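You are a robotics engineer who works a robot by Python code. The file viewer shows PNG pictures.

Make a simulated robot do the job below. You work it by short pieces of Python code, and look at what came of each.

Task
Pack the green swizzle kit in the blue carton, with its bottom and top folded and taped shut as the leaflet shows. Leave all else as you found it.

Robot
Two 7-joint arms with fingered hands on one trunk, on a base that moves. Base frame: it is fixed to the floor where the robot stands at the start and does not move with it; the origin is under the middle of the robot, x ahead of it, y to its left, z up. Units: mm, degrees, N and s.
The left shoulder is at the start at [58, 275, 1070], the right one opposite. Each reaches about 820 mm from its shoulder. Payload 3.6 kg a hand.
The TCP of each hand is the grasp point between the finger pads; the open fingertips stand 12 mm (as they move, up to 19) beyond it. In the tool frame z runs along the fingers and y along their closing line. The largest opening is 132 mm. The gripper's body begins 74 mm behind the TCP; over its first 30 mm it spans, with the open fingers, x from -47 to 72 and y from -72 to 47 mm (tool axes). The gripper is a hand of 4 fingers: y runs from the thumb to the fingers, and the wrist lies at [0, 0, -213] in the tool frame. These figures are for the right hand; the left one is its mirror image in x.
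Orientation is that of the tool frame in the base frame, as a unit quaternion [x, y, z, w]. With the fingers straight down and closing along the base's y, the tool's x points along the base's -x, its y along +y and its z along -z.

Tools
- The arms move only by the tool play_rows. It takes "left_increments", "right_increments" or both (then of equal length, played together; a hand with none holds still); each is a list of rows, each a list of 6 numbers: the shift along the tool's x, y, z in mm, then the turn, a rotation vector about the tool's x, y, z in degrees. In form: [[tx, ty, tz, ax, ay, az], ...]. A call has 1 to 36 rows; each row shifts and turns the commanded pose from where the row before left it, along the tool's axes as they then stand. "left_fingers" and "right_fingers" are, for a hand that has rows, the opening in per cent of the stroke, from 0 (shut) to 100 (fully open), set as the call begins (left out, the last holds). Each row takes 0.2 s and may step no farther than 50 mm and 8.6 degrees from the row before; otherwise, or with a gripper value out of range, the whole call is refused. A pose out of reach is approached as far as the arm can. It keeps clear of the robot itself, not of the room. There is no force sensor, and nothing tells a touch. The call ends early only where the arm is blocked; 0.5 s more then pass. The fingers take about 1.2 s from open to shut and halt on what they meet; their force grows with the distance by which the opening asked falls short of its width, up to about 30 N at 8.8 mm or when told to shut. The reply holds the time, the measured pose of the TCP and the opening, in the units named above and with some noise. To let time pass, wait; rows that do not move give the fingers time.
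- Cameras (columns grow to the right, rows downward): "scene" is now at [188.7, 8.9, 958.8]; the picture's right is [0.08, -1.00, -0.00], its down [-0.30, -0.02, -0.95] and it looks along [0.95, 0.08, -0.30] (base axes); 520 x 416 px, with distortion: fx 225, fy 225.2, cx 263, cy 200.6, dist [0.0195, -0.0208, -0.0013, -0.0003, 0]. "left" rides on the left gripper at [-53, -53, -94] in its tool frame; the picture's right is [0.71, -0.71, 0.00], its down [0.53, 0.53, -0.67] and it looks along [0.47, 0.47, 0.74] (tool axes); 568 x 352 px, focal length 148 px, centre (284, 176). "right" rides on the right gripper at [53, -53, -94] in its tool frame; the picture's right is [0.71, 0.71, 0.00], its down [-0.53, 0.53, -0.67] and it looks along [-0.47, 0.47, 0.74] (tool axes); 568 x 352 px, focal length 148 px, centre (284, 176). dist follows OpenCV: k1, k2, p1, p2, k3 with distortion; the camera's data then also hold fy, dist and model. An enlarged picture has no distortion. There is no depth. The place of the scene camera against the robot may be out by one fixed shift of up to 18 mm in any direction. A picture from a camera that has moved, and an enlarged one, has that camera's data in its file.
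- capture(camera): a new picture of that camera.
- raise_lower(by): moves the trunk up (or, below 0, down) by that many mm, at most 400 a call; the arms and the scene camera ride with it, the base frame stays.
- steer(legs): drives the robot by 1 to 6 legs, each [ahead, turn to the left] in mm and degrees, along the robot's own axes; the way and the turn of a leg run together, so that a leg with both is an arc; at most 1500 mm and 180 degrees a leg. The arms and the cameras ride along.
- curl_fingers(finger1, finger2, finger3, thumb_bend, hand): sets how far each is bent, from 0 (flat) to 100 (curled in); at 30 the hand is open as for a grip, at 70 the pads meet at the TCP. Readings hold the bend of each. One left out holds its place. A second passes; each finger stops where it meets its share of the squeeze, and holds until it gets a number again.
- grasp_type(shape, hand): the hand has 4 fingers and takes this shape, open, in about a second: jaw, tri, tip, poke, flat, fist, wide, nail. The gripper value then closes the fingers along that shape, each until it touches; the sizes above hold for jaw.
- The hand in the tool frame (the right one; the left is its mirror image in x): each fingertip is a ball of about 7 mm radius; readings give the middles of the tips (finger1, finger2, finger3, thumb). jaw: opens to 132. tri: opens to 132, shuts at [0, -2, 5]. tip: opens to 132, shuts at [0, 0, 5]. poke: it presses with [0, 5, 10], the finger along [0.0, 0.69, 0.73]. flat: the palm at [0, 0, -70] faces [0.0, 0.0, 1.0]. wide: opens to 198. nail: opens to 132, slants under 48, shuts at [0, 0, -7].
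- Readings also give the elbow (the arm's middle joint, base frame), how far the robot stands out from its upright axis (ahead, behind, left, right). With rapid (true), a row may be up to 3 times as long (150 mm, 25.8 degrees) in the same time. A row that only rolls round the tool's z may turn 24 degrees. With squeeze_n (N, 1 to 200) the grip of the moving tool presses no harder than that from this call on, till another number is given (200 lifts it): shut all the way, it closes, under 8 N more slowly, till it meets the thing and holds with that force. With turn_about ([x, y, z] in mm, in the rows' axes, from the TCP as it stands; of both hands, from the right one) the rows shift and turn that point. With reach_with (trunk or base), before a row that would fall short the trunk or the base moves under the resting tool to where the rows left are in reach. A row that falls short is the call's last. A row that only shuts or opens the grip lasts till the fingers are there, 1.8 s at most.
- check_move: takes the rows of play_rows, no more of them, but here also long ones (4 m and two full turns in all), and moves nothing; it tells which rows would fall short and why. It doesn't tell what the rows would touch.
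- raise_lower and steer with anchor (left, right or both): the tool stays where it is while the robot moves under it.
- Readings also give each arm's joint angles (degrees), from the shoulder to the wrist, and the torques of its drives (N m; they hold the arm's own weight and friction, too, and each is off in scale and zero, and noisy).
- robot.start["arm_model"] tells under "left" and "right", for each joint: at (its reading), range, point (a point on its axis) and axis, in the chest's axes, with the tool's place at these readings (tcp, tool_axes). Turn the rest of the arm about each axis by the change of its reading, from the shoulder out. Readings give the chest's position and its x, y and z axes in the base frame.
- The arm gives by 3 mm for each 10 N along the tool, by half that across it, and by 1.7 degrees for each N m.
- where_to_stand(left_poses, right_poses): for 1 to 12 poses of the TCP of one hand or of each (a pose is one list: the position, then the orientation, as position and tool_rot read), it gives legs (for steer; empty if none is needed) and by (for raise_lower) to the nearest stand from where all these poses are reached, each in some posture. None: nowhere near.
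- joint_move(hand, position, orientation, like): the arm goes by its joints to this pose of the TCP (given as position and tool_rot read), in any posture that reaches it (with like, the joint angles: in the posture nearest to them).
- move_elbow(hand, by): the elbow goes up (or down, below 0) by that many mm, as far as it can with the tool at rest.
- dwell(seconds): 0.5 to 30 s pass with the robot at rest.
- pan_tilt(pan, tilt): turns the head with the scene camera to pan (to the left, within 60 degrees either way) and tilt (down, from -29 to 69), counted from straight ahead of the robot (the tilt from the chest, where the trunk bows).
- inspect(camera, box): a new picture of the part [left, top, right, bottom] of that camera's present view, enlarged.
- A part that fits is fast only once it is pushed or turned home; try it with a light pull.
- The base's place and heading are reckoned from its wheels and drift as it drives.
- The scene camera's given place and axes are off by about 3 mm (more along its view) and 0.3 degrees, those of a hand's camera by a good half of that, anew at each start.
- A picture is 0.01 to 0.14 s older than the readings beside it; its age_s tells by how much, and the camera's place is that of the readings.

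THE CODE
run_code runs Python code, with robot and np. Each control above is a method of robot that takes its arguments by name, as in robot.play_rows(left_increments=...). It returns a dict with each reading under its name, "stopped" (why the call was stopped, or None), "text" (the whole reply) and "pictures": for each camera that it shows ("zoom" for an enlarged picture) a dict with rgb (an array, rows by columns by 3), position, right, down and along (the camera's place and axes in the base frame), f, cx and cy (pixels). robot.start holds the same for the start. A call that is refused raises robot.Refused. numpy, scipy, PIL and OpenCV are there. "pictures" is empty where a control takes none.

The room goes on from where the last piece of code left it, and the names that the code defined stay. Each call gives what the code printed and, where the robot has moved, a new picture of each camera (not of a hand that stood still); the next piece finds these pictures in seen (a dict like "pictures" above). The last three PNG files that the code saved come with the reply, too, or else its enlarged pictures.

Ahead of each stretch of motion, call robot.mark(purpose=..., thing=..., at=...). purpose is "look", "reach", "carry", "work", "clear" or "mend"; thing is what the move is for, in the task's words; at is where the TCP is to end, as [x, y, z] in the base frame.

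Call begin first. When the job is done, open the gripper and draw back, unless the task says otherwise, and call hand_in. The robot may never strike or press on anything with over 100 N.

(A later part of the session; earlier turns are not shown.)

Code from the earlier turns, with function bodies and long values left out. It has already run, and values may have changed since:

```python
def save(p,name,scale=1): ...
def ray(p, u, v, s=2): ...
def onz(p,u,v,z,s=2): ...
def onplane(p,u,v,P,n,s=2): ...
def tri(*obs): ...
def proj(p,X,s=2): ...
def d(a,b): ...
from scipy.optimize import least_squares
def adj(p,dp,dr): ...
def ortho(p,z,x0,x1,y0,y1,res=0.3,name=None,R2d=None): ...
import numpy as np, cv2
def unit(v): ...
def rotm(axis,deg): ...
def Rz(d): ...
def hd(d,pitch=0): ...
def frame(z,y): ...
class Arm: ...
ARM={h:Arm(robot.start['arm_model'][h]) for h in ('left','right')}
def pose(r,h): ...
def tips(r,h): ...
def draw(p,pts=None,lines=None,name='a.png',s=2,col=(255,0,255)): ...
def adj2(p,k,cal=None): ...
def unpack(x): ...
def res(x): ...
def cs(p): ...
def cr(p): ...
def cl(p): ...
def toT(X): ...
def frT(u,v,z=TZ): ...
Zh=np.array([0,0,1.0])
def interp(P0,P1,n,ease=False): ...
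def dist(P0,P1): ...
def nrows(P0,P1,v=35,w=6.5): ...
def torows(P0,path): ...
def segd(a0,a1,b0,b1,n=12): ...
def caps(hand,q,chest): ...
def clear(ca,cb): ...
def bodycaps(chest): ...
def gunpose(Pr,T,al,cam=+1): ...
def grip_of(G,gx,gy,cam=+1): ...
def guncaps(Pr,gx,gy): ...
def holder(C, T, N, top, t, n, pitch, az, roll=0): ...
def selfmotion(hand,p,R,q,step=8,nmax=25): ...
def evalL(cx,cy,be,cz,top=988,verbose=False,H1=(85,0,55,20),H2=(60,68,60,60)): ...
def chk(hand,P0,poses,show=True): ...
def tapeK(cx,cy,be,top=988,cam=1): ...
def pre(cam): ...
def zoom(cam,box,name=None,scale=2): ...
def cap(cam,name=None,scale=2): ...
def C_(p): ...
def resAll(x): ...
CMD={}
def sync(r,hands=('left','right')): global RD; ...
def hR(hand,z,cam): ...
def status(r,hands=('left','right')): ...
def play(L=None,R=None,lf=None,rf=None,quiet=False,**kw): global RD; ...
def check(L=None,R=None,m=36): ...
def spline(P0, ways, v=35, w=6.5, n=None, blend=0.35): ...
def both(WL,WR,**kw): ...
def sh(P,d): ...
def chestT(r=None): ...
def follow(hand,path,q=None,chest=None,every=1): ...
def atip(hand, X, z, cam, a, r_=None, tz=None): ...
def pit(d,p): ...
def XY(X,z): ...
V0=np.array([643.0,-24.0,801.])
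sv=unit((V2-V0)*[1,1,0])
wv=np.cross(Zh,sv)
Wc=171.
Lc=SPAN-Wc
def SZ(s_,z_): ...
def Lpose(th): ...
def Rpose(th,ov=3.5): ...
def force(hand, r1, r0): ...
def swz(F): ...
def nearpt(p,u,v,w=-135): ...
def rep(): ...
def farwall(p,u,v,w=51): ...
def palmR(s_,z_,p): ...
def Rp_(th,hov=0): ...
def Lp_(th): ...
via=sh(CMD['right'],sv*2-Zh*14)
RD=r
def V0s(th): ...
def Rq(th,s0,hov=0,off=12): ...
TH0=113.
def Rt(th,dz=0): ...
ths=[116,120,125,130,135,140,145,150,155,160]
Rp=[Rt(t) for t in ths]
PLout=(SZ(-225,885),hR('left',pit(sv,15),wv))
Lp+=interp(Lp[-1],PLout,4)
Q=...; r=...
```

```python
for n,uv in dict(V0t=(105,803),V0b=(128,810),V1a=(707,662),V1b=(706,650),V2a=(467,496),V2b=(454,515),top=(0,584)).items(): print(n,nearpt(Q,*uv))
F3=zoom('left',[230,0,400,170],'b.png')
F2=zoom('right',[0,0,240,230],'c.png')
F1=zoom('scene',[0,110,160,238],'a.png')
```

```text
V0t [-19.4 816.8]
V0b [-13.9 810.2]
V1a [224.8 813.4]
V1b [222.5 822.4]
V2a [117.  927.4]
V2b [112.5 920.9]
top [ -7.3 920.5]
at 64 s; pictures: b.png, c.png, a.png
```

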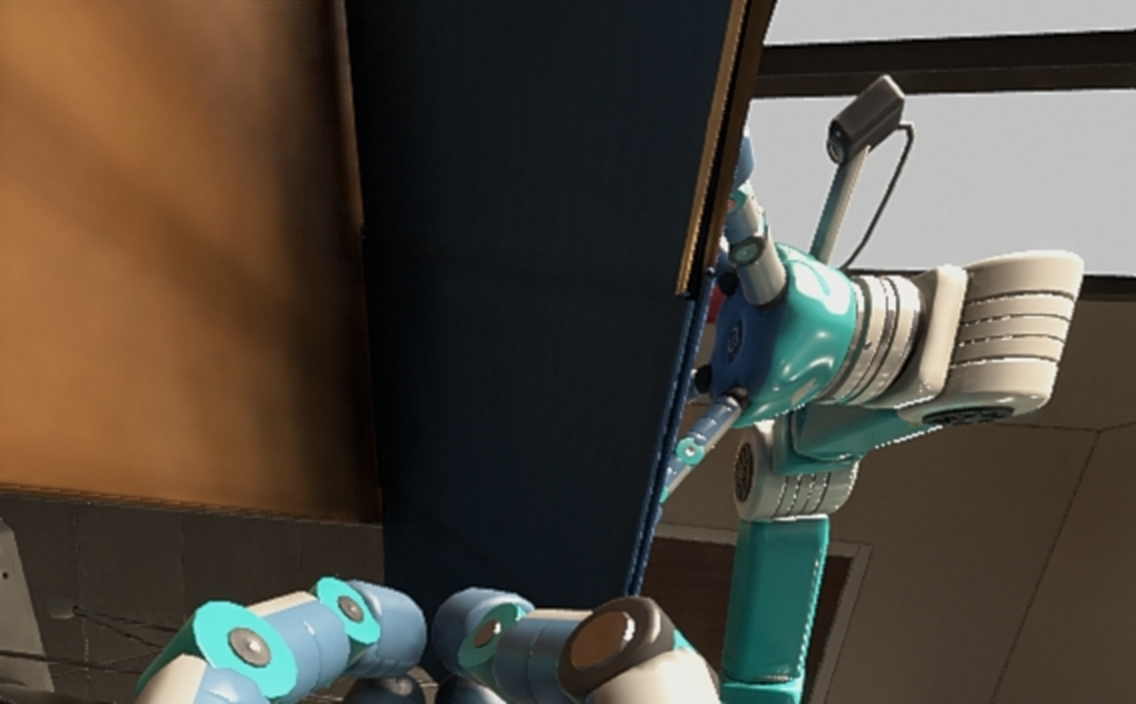

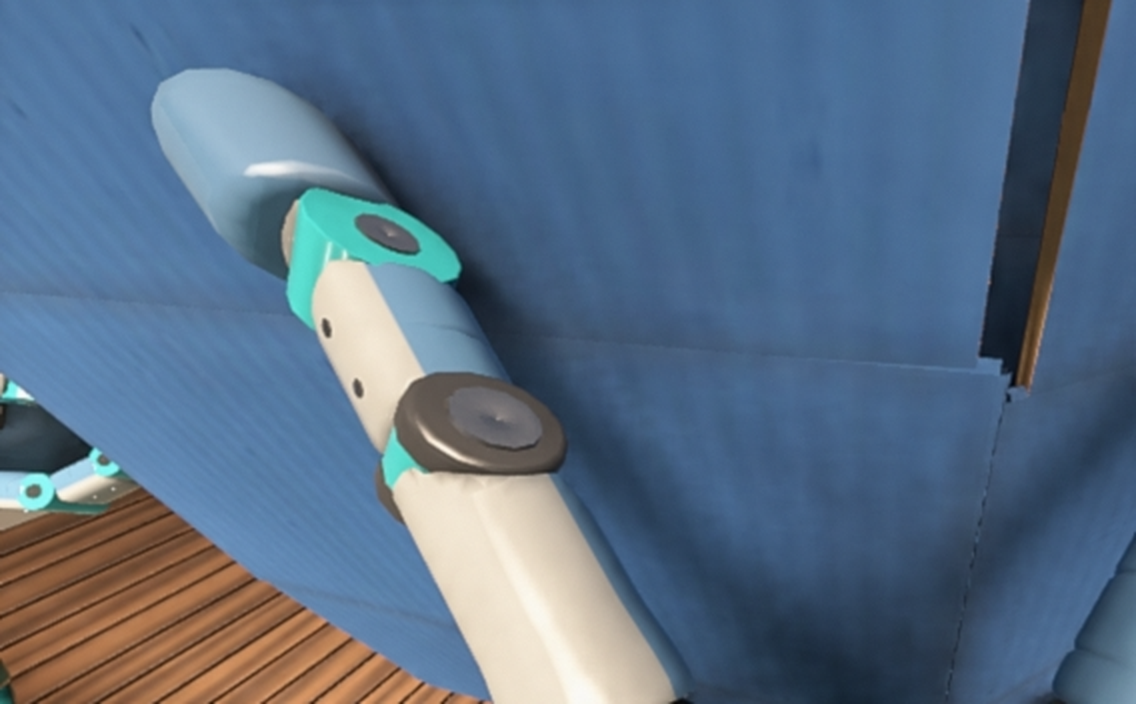

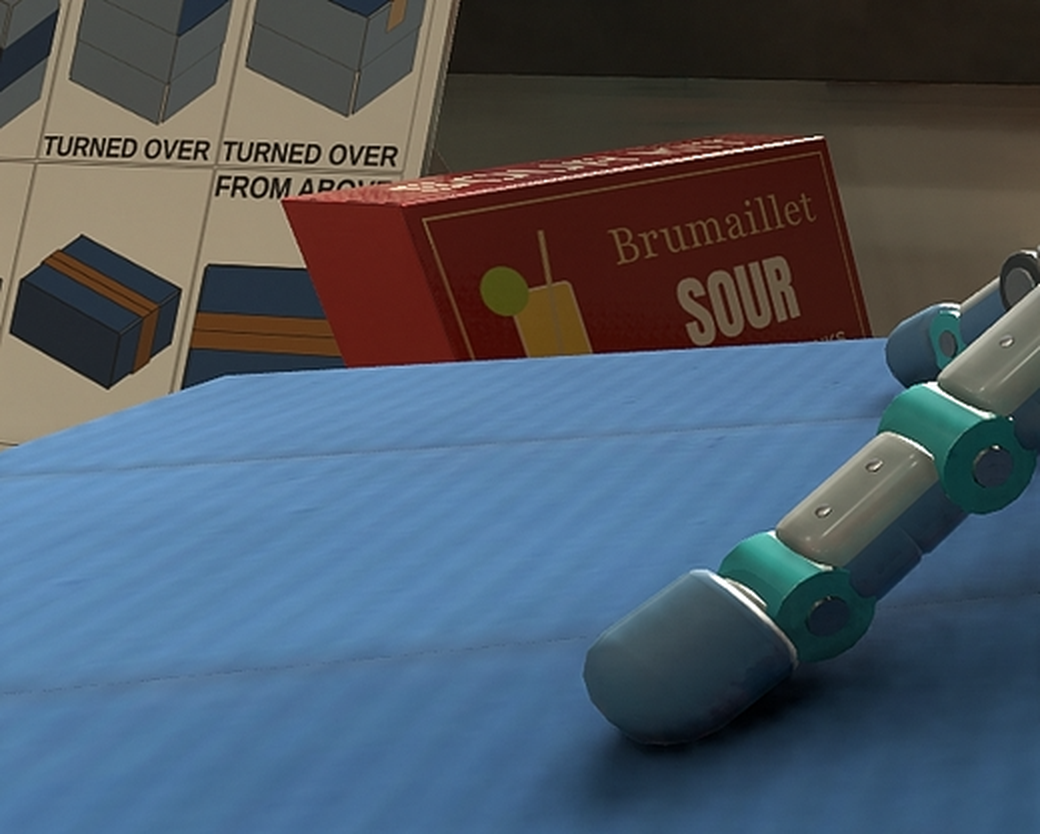

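```python
def sw(X): return np.array([(X-V0)@sv,(X-V0)@wv,X[2]])
for uv in [(346,0),(362,237),(385,590)]: print('V0 line',sw(onz(C_(F3),*uv,800)))
print('V3 far wall corner',sw(onz(C_(F3),712,272,921)),sw(onz(C_(F3),640,590,921)))
print('V2 far',sw(onz(C_(F2),1001,360,922)), tri((C_(F2),1001,360),(C_(Q),432,337)))
print('near V1',sw(onz(C_(Q),707,662,799)),'near V0',sw(onz(C_(Q),128,810,799)),'slot',sw(onz(C_(Q),192,630,801)))
print(status(RD))
```

```text
V0 line [-33.4 114.6 800. ]
V0 line [-34.2  55.3 800. ]
V0 line [-37.7 -94.7 800. ]
V3 far wall corner [-149.5   57.8  921. ] [-158.   -11.9  921. ]
V2 far [117.   59.9 922. ] (array([765.6, -74. , 924.3]), [0.7, 0.7])
near V1 [ 233.4 -126.5  799. ] near V0 [ -20.5 -128.5  799. ] slot [-25.2 -43.3 801. ]
t=63.8 stopped=stopped in row 10 (right hand): the arm was blocked; the commanded pose is now the measured one
 left p=[495.4 145.5 884.1] err=[0. 0. 0.] rot=[0. 0. 0.] w=8.3 q=[-10.  73.  -8.  98. -29.  65. -56.]
     tq=[5.02, 11.68, 4.48, 1.84, 0.55, 0.2, 0.02]
 right p=[706.3 -88.7 894. ] err=[0. 0. 0.] rot=[0. 0. 0.] w=195.5 q=[ 82.  17. -68.  82. -96.  80.  19.]
     tq=[10.54, 2.58, 2.06, 0.13, -0.38, 0.41, -0.08]
None
at 64 s; pictures: none, as the robot has not moved
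```

```python
r=robot.dwell(seconds=6); RD=r; status(r,['right'])
def Rt2(th,dz=0):
    t=np.radians(th); t0=np.radians(135)
    X=SZ(23+Wc*(np.cos(t)-np.cos(t0)),929.5+Wc*(np.sin(t)-np.sin(t0))+dz)+wv*6
    p=np.interp(th,[60,90,113,135],[36,51,61,75])
    return atip('right',X,pit(-sv,p),wv,+1,r_=104,tz=-17)
def Lq(th,s0=-28,gap=0):
    t=np.radians(th); s_=min(s0+(47*np.cos(t)-10.5)/np.sin(t)-7, s0+(33*np.cos(t)-10.5)/np.sin(t)-3)
    return (SZ(s_-gap,842)+wv*8,hR('left',pit(sv,15),wv))
print(dist(CMD['right'],Rt2(135)))
Rp=[Rt2(t) for t in (133,130,127,124,121,118,115,115)]
Lp=interp(CMD['left'],Lq(135,gap=25),4)+[Lq(121,gap=12),Lq(118,gap=8),Lq(115,gap=3),Lq(115)]
ths=[110,105,100,95,90]
Rp+=[Rt2(t) for t in ths]; Lp+=[Lq(t) for t in ths]
if check(Lp,Rp):
    robot.mark(purpose='work',thing='let the blue carton rise to square',at=[float(x) for x in Rp[-1][0]])
    r=play(Lp,Rp); rep()
    Q=cap('scene','a.png');F2=zoom('right',[200,50,410,280],'b.png');F3=zoom('left',[170,50,380,250],'c.png')
```

```text
t=69.8 stopped=None
 right p=[705.9 -89.2 894.2] err=[-0.4 -0.5  0.2] rot=[-0.8 -0.1  0.1] w=196.4 q=[ 82.  17. -68.  81. -95.  80.  19.]
     tq=[10.78, 3.28, 2.5, 0.0, -0.45, 0.31, -0.04]
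(np.float64(0.682641400510635), np.float64(1.393199130357715))
every row is in reach (13 rows)
t=72.8 stopped=None
 left p=[620.9  16.8 840.5] err=[ 1.4  1.  -1.5] rot=[ 0.   0.1 -0.2] w=8.3 q=[ 12.  58. -32. 106. -49.  41. -41.]
     tq=[7.8, 9.55, 4.61, 3.68, 0.46, 0.07, -0.01]
 right p=[ 771.8 -163.7  921.3] err=[0.5 1.1 1.2] rot=[-0.5 -1.  -0.1] w=196.3 q=[ 66.  37. -53.  91. -82.  73.  -1.]
     tq=[10.92, 6.18, 3.85, 1.34, -0.02, 0.22, -0.05]
left [(-42.5, 17.1, 831.5), (-42.8, 2.6, 831.4), (-38.1, 1.5, 847.3), (-38.6, 17.1, 847.2)] err [ 0.1  1.7 -1.5] F [ 9.1  5.8 -6. ]
right [(259.1, 81.3, 890.4), (259.3, -66.6, 890.1), (142.8, -67.6, 981.6), (143.3, 80.3, 981.8)] err [-0.5  1.1  1.2] F [10.9 -5.6  7.2]
at 73 s; pictures: scene, right, left, a.png, b.png, c.png
```

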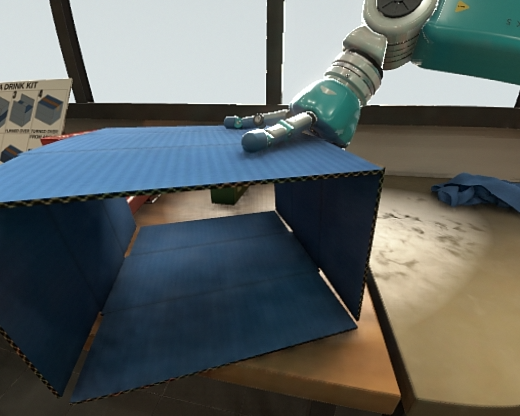

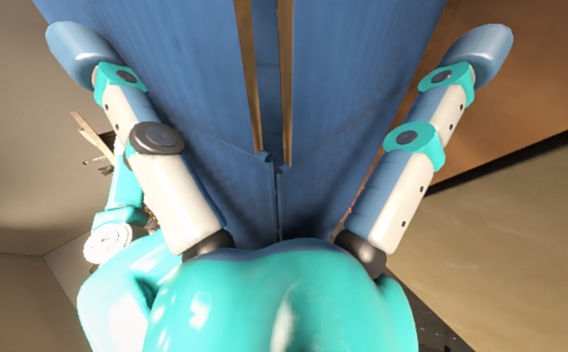

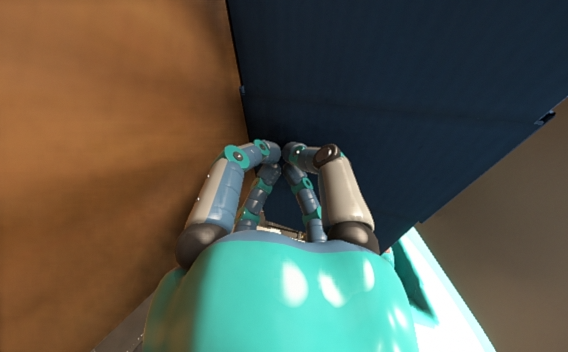

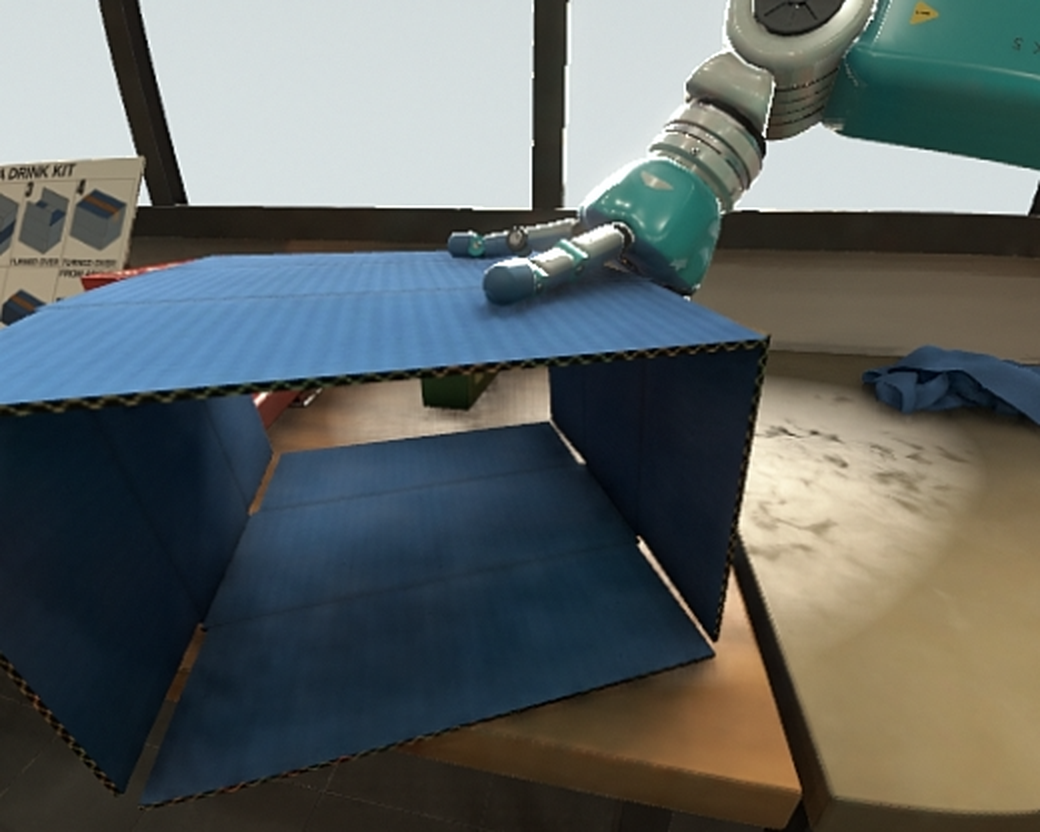

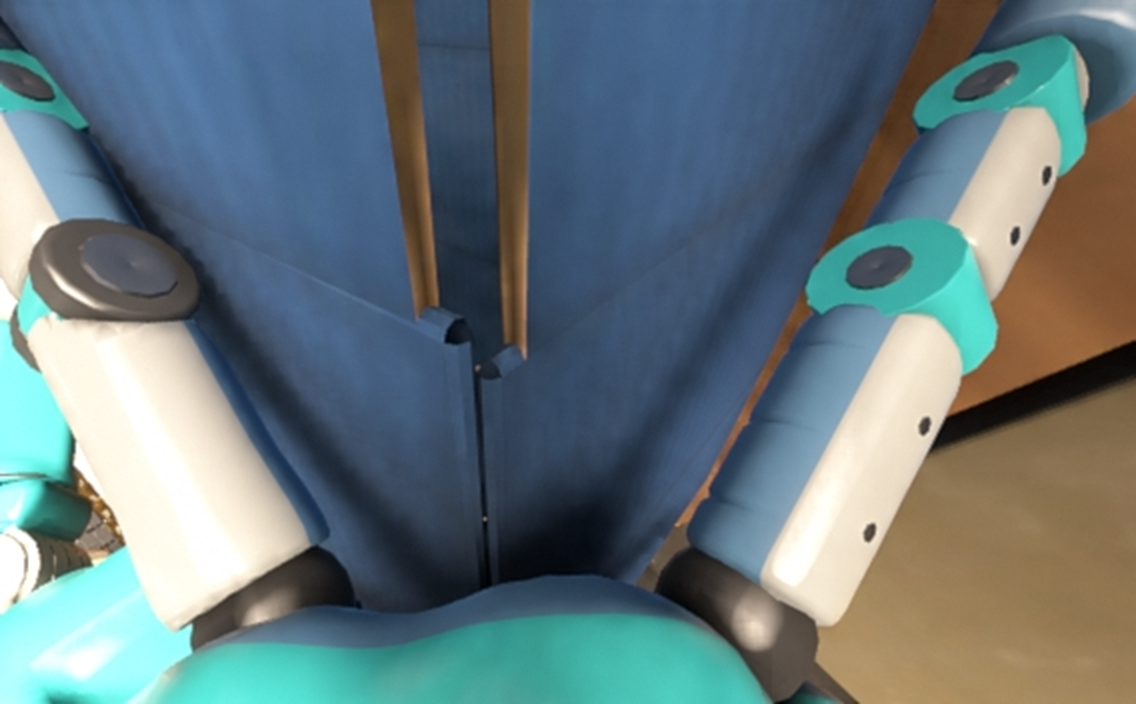

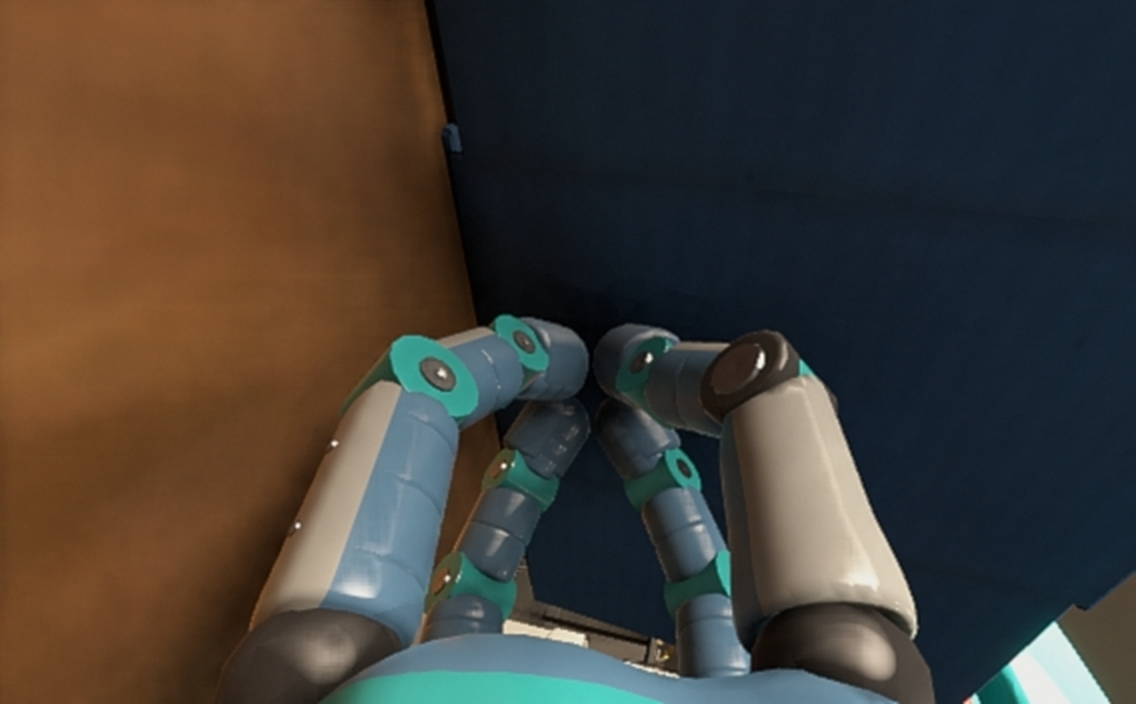

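```python
for n,uv in dict(V0t=(124,793),V0b=(139,806),V1a=(716,657),V1b=(718,640),V2=(768,339),top=(0,408)).items(): print(n,nearpt(Q,*uv,w=-127))
P=CMD['right']; Rp=[sh(P,Zh*5),sh(P,Zh*9+sv*5),sh(P,Zh*11+sv*14)]
robot.mark(purpose='clear',thing='blue carton',at=[float(x) for x in Rp[-1][0]])
r=play(None,Rp); rep()
Q=cap('scene','a.png');F2=zoom('right',[200,50,410,280],'b.png')
```

```text
V0t [-19.  808.6]
V0b [-17.2 798.5]
V1a [236.9 802.7]
V1b [235.4 815.5]
V2 [224.  968.6]
top [  6.7 966.8]
t=73.8 stopped=None
 right p=[ 780.7 -175.5  929.6] err=[ 0.3 -0.1 -1.5] rot=[-0.9 -1.1 -0.1] w=193.9 q=[ 66.  39. -52.  92. -80.  74.  -1.]
     tq=[12.44, 5.94, 5.39, 1.27, 0.2, -0.14, -0.02]
left [(-42.5, 17.2, 831.6), (-42.8, 2.8, 831.5), (-38.1, 1.6, 847.4), (-38.6, 17.2, 847.3)] err [ 0.1  1.9 -1.4] F [ 6.9  4.8 -4.2]
right [(274.1, 80.2, 898.9), (274.2, -67.7, 899.0), (156.5, -67.4, 987.9), (157.1, 79.2, 988.5)] err [ 0.3  0.2 -1.5] F [11.4 -7.1  4.1]
at 74 s; pictures: scene, right, a.png, b.png
```

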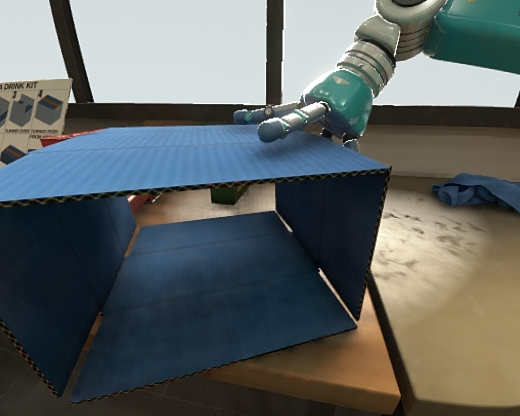

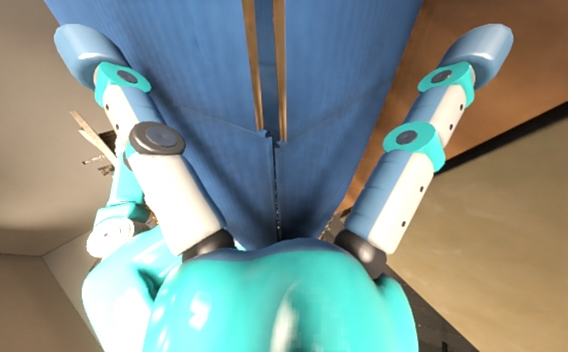

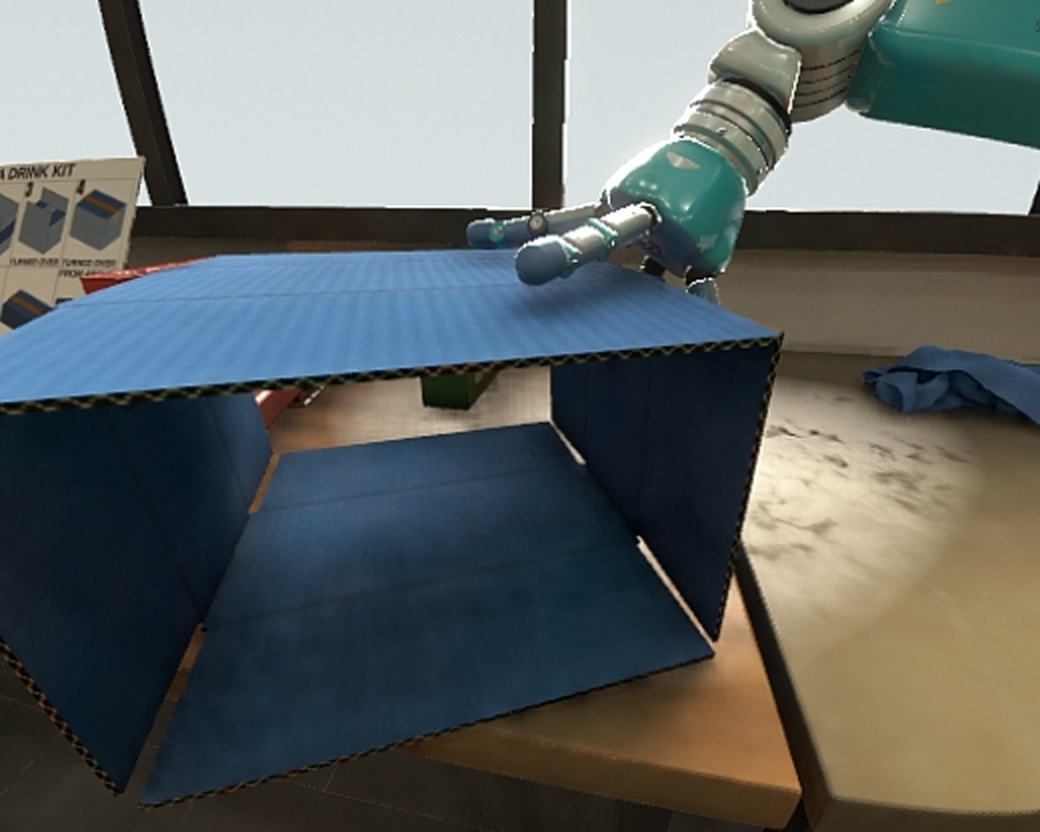

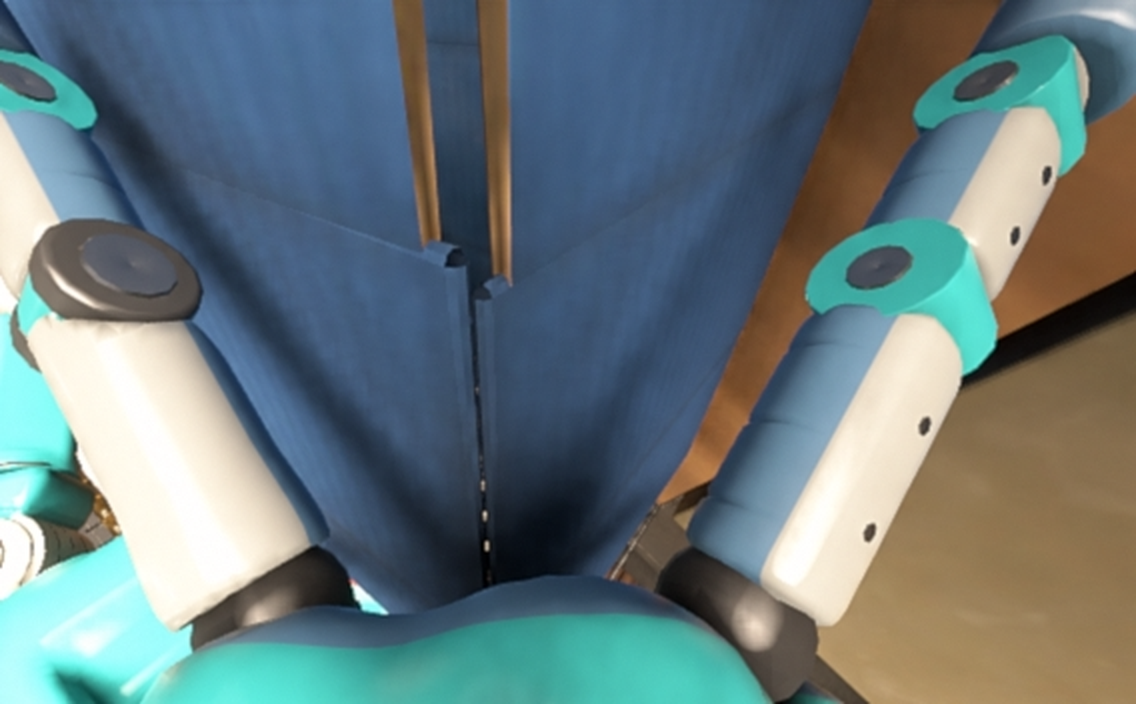

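```python
PLg=(SZ(-62,885)+wv*8,hR('left',sv,wv)); PRg=(SZ(274,885)+wv*8,hR('right',-sv,wv))
WR=[(SZ(285,945)+wv*8,hR('right',pit(-sv,30),wv)),PRg]
WL=[(SZ(-70,870)+wv*8,hR('left',pit(sv,8),wv)),PLg]
Lp,Rp=both(WL,WR,v=25)
for p,R in Rp: print(sw(p),sw(p+R@[-73,-73,-17]*1)[[0,2]], end=' | ')
if check(Lp,Rp):
    robot.mark(purpose='reach',thing='end walls of the blue carton',at=[float(x) for x in PRg[0]])
    r=play(Lp[:4],Rp[:4],lf=58,quiet=True); r=play(Lp[4:],Rp[4:],rf=38); rep(); print(r['right_fingertips'])
    Q=cap('scene','a.png');F2=cap('right','b.png');F3=cap('left','c.png')
```

```text
[228.7   6.6 935.3] [ 168.2 1020.6] | [252.5   7.2 939.2] [ 201.8 1030.7] | [269.5   7.6 938.7] [ 229.2 1035.3] | [279.5   7.9 933.8] [ 250.1 1034.2] | [281.1   8.  923.5] [ 263.1 1026.5] | [278.7   8.  910.6] [ 272.4 1015.1] | [276.4   8.  897.8] [ 281.7 1002.3] | [274.   8. 885.] [291.  988.2] | every row is in reach (8 rows)
t=76.5 stopped=None
 left p=[610.1  29.3 885. ] err=[1.3 1.  0. ] rot=[-0.1  0.5  0.2] w=76.0 q=[  6.  52. -21. 103. -37.  50. -51.]
     tq=[7.23, 9.55, 3.63, 3.68, 0.39, 0.11, 0.06]
 right p=[ 828.1 -226.3  888. ] err=[0.9 0.7 3. ] rot=[-1.  -1.1 -0.2] w=158.8 q=[ 42.  30. -32.  61. -46.  84. -49.]
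     tq=[11.68, 6.1, 3.38, 2.78, 0.5, 0.1, 0.01]
left [(-57.2, 41.5, 853.4), (-57.2, -22.7, 853.5), (-56.5, -21.9, 916.8), (-56.5, 42.1, 917.1)] err [0.1 1.6 0. ] F [ 8.7  6.8 -3.1]
right [(290.7, 81.7, 816.3), (273.1, -44.4, 833.5), (287.6, -63.2, 960.5), (267.9, 60.1, 938.3)] err [0.1 1.2 3. ] F [ 9.9 -1.3  2.2]
[[102.3, -0.1, -14.6], [0.5, 76.4, 2.2], [-102.1, -0.1, -15.6], [0.5, -71.7, 5.0]]
at 78 s; pictures: scene, right, left, a.png, b.png, c.png
```

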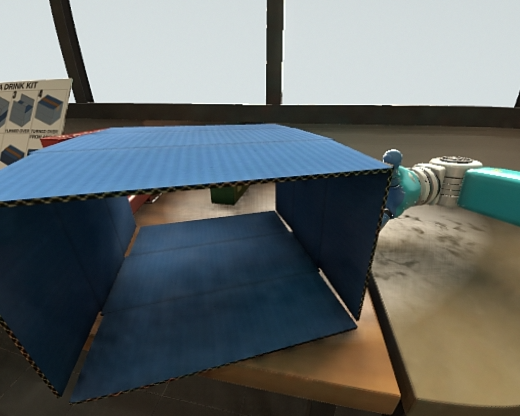

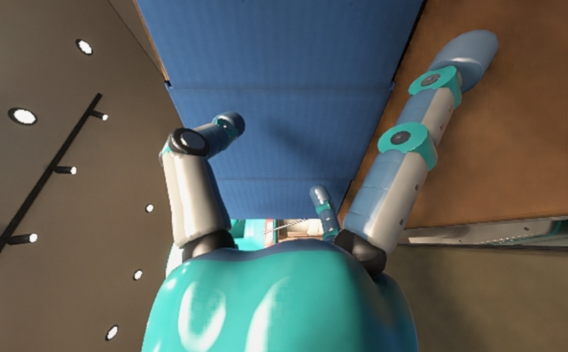

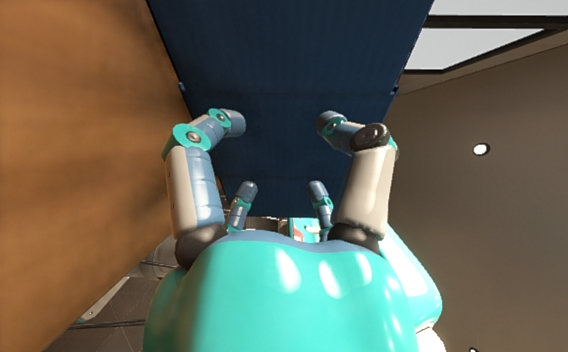

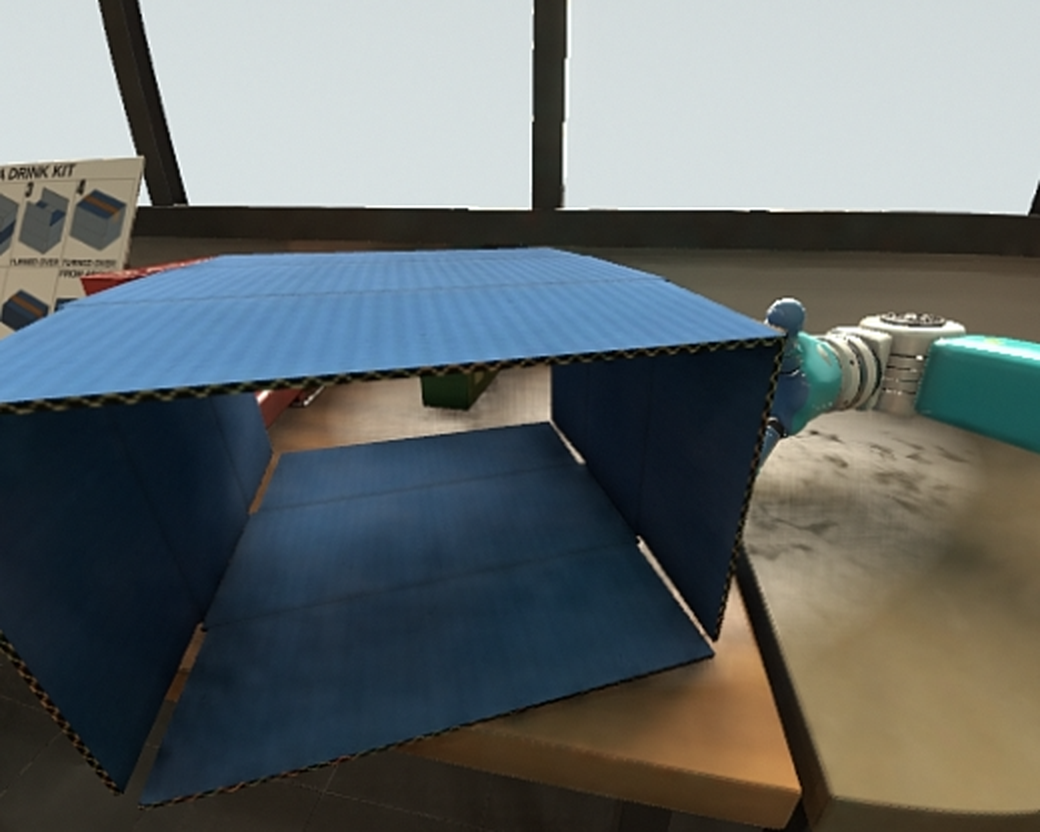

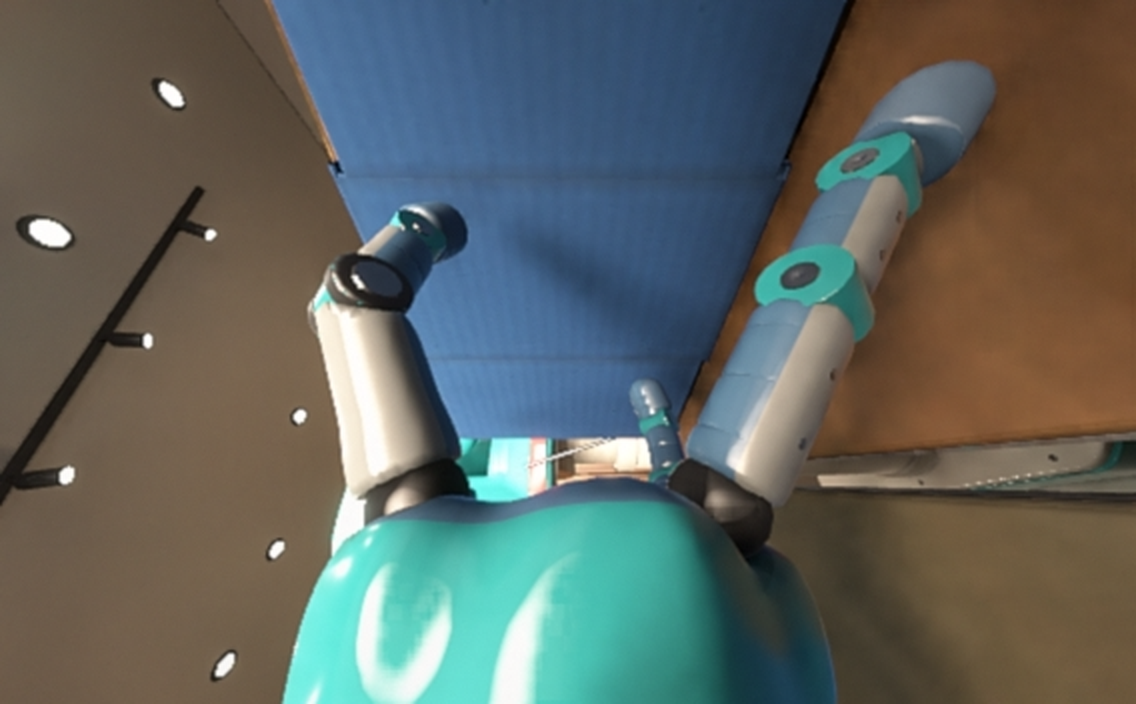

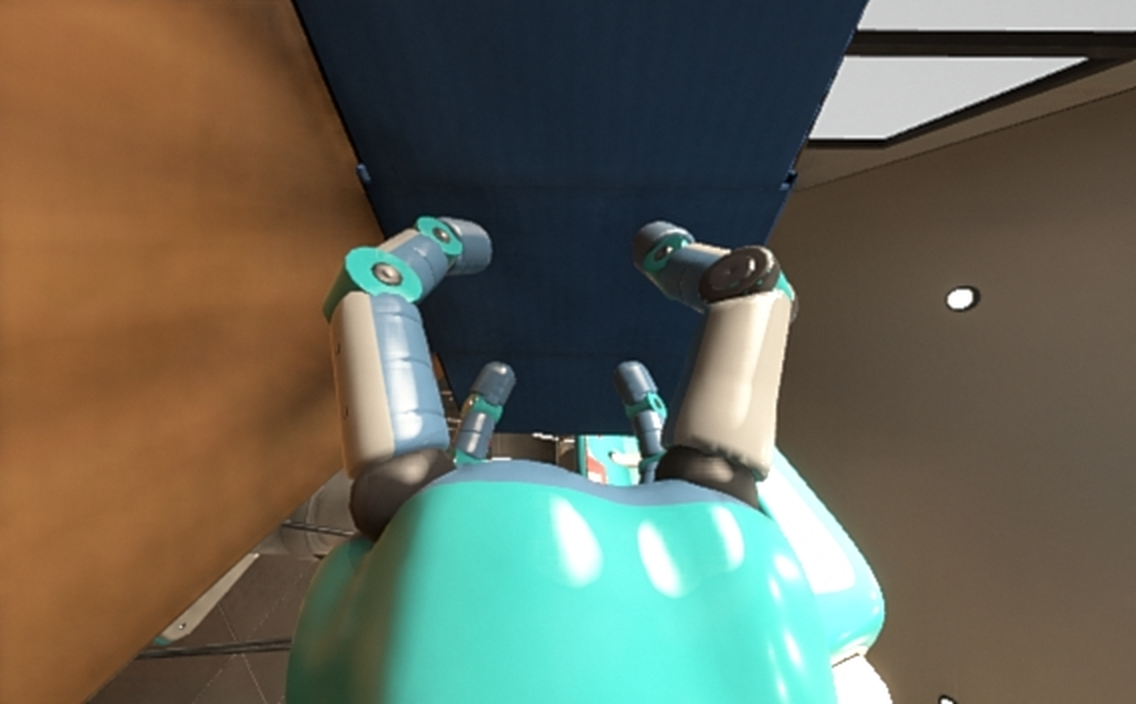

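```python
r=robot.grasp_type(shape='jaw',hand='right'); sync(r)
def tubepts(x):
    s0,w0,yaw,th,hl,hw,z0,cs_,fs,fl=x
    a=Rz(yaw)@sv; c=Rz(yaw)@wv; b=np.cos(np.radians(th))*a+np.sin(np.radians(th))*Zh
    O=XY(V0+sv*s0+wv*w0,z0+hw)
    return lambda A,B,Cc: O+a*A+b*B+c*Cc
def res(x):
    f=tubepts(x); hl,hw,cs_,fs,fl=x[4],x[5],x[7],x[8],x[9]; sw_=hw-4.5; lw=hl-4.3
    O=[(F2,343,177,f(hl,sw_,cs_)),(F2,779,178,f(hl,-sw_,cs_)),(F2,701,361,f(hl,-sw_,-cs_)),
       (F3,369,187,f(-hl,-sw_,cs_)),(F3,783,187,f(-hl,sw_,cs_)),(F3,440,352,f(-hl,-sw_,-cs_)),
       (Q,119,797,f(-hl,-sw_,-fs)),(Q,139,803,f(-lw,-hw+3,-fl)),(Q,714,655,f(lw,-hw+3,-fl)),(Q,719,640,f(hl,-sw_,-fs)),(Q,784,337,f(lw,hw,-fl)),
       (Q,281,455,f(-lw,-hw+3,fl)),(Q,549,422,f(lw,-hw+3,fl)),(Q,217,256,f(-lw,hw,fl)),(Q,553,248,f(lw,hw,fl))]
    out=[]
    for p,u,v,X in O:
        o,d=ray(C_(p),u,v); out+=list(np.cross(X-o,d))
    return np.r_[out,(x[6]-798.5)*1.0]
sol=least_squares(res,[106,8,0,92,131.5,86.5,798.5,48,133,136]); print(sol.x,np.sqrt(np.mean(sol.fun**2)))
print(np.round(np.linalg.norm(sol.fun[:-1].reshape(-1,3),axis=1),1))
```

```text
[107.1   8.    0.9  91.3 132.1  86.6 799.4  47.5 131.1 134.5] 1.3846366988203695
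[4.8 1.  1.9 1.6 1.2 2.5 1.9 1.3 1.8 0.9 4.8 1.4 1.7 3.  1.7]
at 80 s; pictures: scene, right
```

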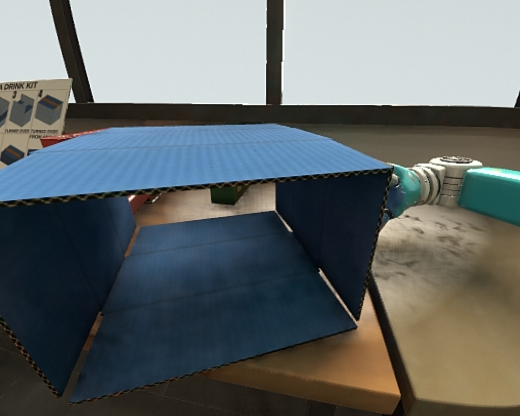

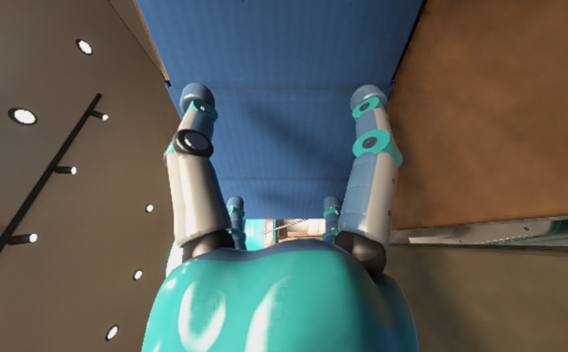

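```python
def chestAt(cz):
    b=np.interp(cz,[900,1047.6,1128,1201,1388],[10,4.5,2.1,0.85,0]); dx=np.interp(cz,[900,1047.6,1128,1201,1388],[36,16,7.5,2.5,0])
    return np.array([dx,0,cz]),rotm([0,1,0],b)
def ikT(hand,P,Rb,h,cz,q):
    c,Rc=chestAt(cz); Rh=Rz(h); p=Rh.T@(P[0]-XY(Rb,0)); R=Rh.T@P[1]
    return ARM[hand].ik(Rc.T@(p-c),Rc.T@R,q,it=30)
def study(Cuv,delta,Crel,be,hA,cz):
    hB=delta-be; Rb=XY(Cuv,0)-Rz(hB)@XY(Crel,0); T=hd(delta); N=hd(delta-90); C=XY(Cuv,0)
    print('R',Rb[:2],'hB',hB,'hA',hA,'cz',cz)
    for z,cam in ((918,-Zh),(975,N),(869,Zh)):
        a=ikT('right',(C-144*T+z*Zh,hR('right',T,cam)),Rb,hA,cz,[42,30,-32,61,-46,84,-49]); b=ikT('left',(C+144*T+z*Zh,hR('left',-T,cam)),Rb,hA,cz,[30,52,-41,103,-57,50,-11])
        print('  ',z,'R',np.round(a[0]),round(a[1]),'L',np.round(b[0]),round(b[1]))
    a=ikT('right',grip_of(np.array([250,431,823.]),hd(16.4),hd(106.4),1),Rb,hA,cz,[70,40,-50,70,-80,80,-100]); print('   gun',np.round(a[0]),round(a[1]))
study((135,200),95,(470,-80),125,8,1130)
study((135,200),100,(470,-70),122,8,1130)
study((135,200),100,(470,-100),122,12,1130)
```

```text
R [-232.   504.3] hB -30 hA 8 cz 1130
   918 R [ 10.  78. -34.  60.  -8. 108.  15.] 0 L [ 49.  12. -69.  91. -55.  13.  57.] 0
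   975 R [  0.  78. -10.  68. -12. 107. -62.] 0 L [ 54.  14. -66.  98. -85.  12.   3.] 0
   869 R [  10.   66.  -23.   49.  -22.  113. -163.] 0 L [  31.    2.  -53.   83.  -77.   32. -123.] 0
   gun [ 76.  40. -80.  93. -98.  78. -75.] 0
R [-274.6  441. ] hB -22 hA 8 cz 1130
   918 R [ 25.  71. -41.  58. -12. 104.  21.] 0 L [ 46.  21. -66.  96. -51.  12.  54.] 0
   975 R [ 18.  71. -20.  66. -17. 103. -56.] 0 L [ 49.  22. -61. 103. -85.  14.   3.] 0
   869 R [  21.   56.  -19.   47.  -33.  112. -155.] 0 L [  28.    8.  -47.   88.  -77.   34. -121.] 0
   gun [ 80.  27. -80.  71. -95.  78. -83.] 0
R [-263.3  468.8] hB -22 hA 12 cz 1130
   918 R [ 14.  76. -36.  58.  -8. 108.  16.] 0 L [ 48.  13. -68.  91. -54.  13.  56.] 0
   975 R [  5.  77. -14.  66. -13. 107. -61.] 0 L [ 53.  14. -65.  98. -85.  13.   2.] 0
   869 R [  15.   66.  -30.   47.  -20.  113. -164.] 0 L [  31.    2.  -52.   83.  -77.   32. -123.] 0
   gun [ 77.  38. -79.  86. -97.  78. -77.] 0
at 80 s; pictures: none, as the robot has not moved
```

```python
aT=Rz(0.9)@sv; cT=Rz(0.9)@wv; OC=XY(V0+sv*107.1+wv*8,886)
def two(O,a,cam,d):  # both hands on an axis through O; a points from the left hand to the right one
    return (O-a*d,hR('left',a,cam)),(O+a*d,hR('right',-a,cam))
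A1,B1=two(OC,aT,cT,150); A2,B2=two(OC,aT,cT,141)
Lp=interp(CMD['left'],A1,4)+interp(A1,A2,3); Rp=interp(CMD['right'],B1,4)+interp(B1,B2,3)
robot.mark(purpose='reach',thing='end walls of the blue carton',at=[float(x) for x in B2[0]])
r=play(Lp,Rp,rf=58); rep()
F2=cap('right','b.png');F3=cap('left','c.png')
```

```text
t=82.2 stopped=None
 left p=[623.    8.8 884.5] err=[-2.4  3.3 -1.5] rot=[ 0.2 -0.1 -0.2] w=76.1 q=[  7.  51. -23. 105. -39.  46. -50.]
     tq=[7.03, 6.25, 2.01, 4.55, 0.15, 0.16, -0.01]
 right p=[ 816.9 -211.7  884.5] err=[ 4.9 -5.8 -1.5] rot=[0.1 0.2 0.2] w=75.4 q=[ 42.  27. -32.  60. -46.  84. -50.]
     tq=[12.46, 0.65, 1.92, 5.41, 0.43, -0.07, 0.04]
left [(-33.5, 38.4, 853.2), (-32.9, -25.9, 852.7), (-32.3, -25.6, 916.0), (-33.0, 38.3, 916.9)] err [-4.   0.3 -1.5] F [-0.6  6.8 -0.1]
right [(250.5, 40.8, 854.4), (251.2, -20.2, 853.7), (251.0, -20.7, 915.6), (250.7, 41.3, 916.2)] err [ 7.6 -0.1 -1.5] F [20.9 -0.7  1.3]
at 82 s; pictures: scene, right, left, b.png, c.png
```

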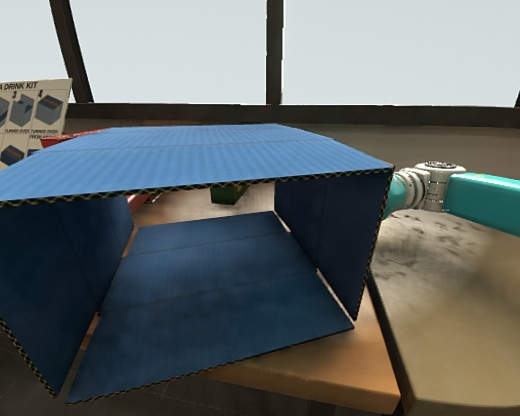

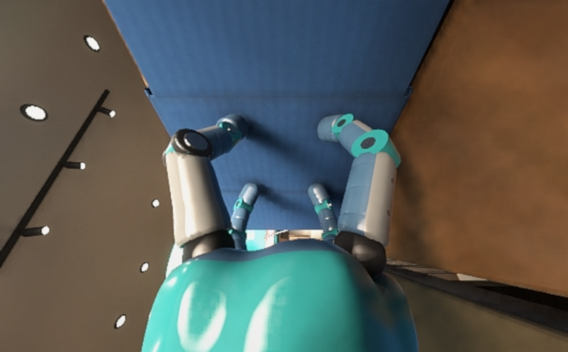

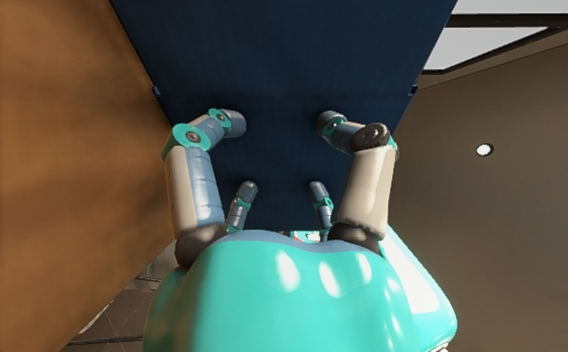

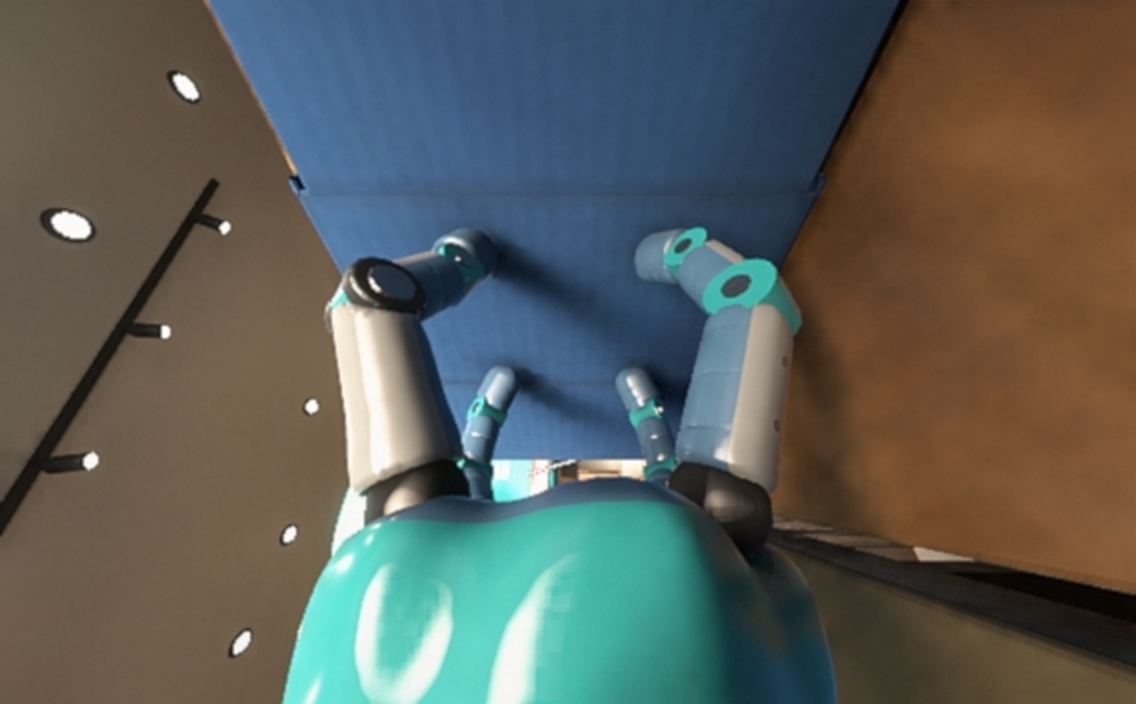

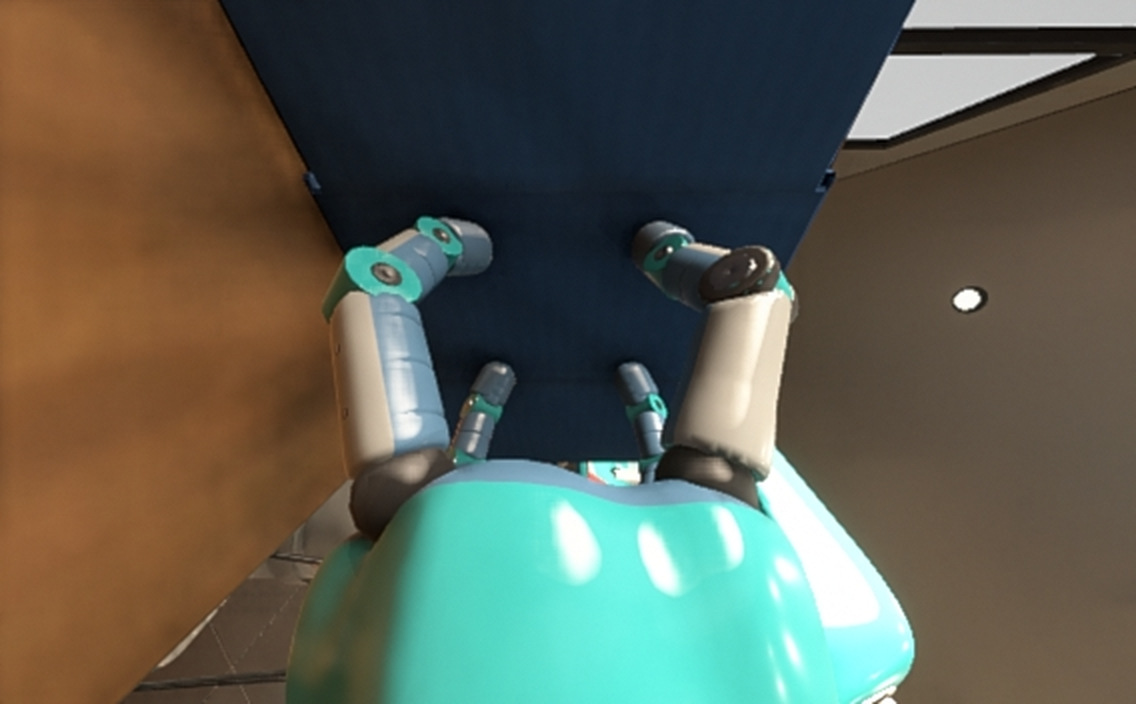

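```python
c0=np.array([656.8,-326.2,799.]); TZ=799.
Cw=frT(135,200,0); aC=hd(16.26+100+180); NC=hd(16.26+10); print(Cw,aC)
path=[]
def rollpose(O,a,ang,d=142):
    n=np.cross(Zh,a); cam=np.cos(np.radians(ang))*n-np.sin(np.radians(ang))*Zh
    return two(O,a,cam,d)
seq=[(900,0,0),(922,0,0.05),(945,4,0.1),(962,11,0.17),(972,19,0.25),(976,27,0.33),(976,35,.41),(976,43,.5),(976,51,.58),(976,59,.66),(975,67,.75),(972,75,.83),(966,82,.9),(958,87,.96),(949,90,1),(942,90,1),(938,90,1),(935,90,1)]
for z,ang,f in seq:
    O=XY(OC*(1-f)+Cw*f,z); a=Rz(-15.3*f)@aT; path.append(rollpose(O,a,ang))
    low=z-135*np.sin(np.radians(ang))-87*np.cos(np.radians(ang)); 
Lp=[p[0] for p in path];Rp=[p[1] for p in path]
print(Rz(-15.3)@aT, max(dist(a,b)[1] for a,b in zip(Lp[:-1],Lp[1:])))
if check(Lp,Rp):
    robot.mark(purpose='carry',thing='blue carton',at=[float(x) for x in Rp[-1][0]])
    r=play(Lp,Rp)
    Q=cap('scene','a.png');F2=cap('right','b.png');F3=cap('left','c.png')
```

```text
[730.4 -96.4   0. ] [ 0.4 -0.9 -0. ]
[ 0.4 -0.9  0. ] 8.117453262449343
every row is in reach (18 rows)
t=86.3 stopped=None
 left p=[665.5  33.9 937.5] err=[-2.3  2.8  2.5] rot=[ 0.1 -0.3  0.1] w=76.4 q=[ 37.  61. -49.  89. -14.  60.  30.]
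     tq=[10.65, 5.84, 3.22, 3.66, 0.04, -0.08, 0.0]
 right p=[ 794.3 -228.5  935.2] err=[ 1.3 -4.6  0.2] rot=[0.2 0.1 0.3] w=76.1 q=[ 37.  48. -46.  93. -28.  49.  41.]
     tq=[9.44, 3.62, 3.25, 3.32, 0.02, -0.04, -0.04]
at 86 s; pictures: scene, right, left, a.png, b.png, c.png
```

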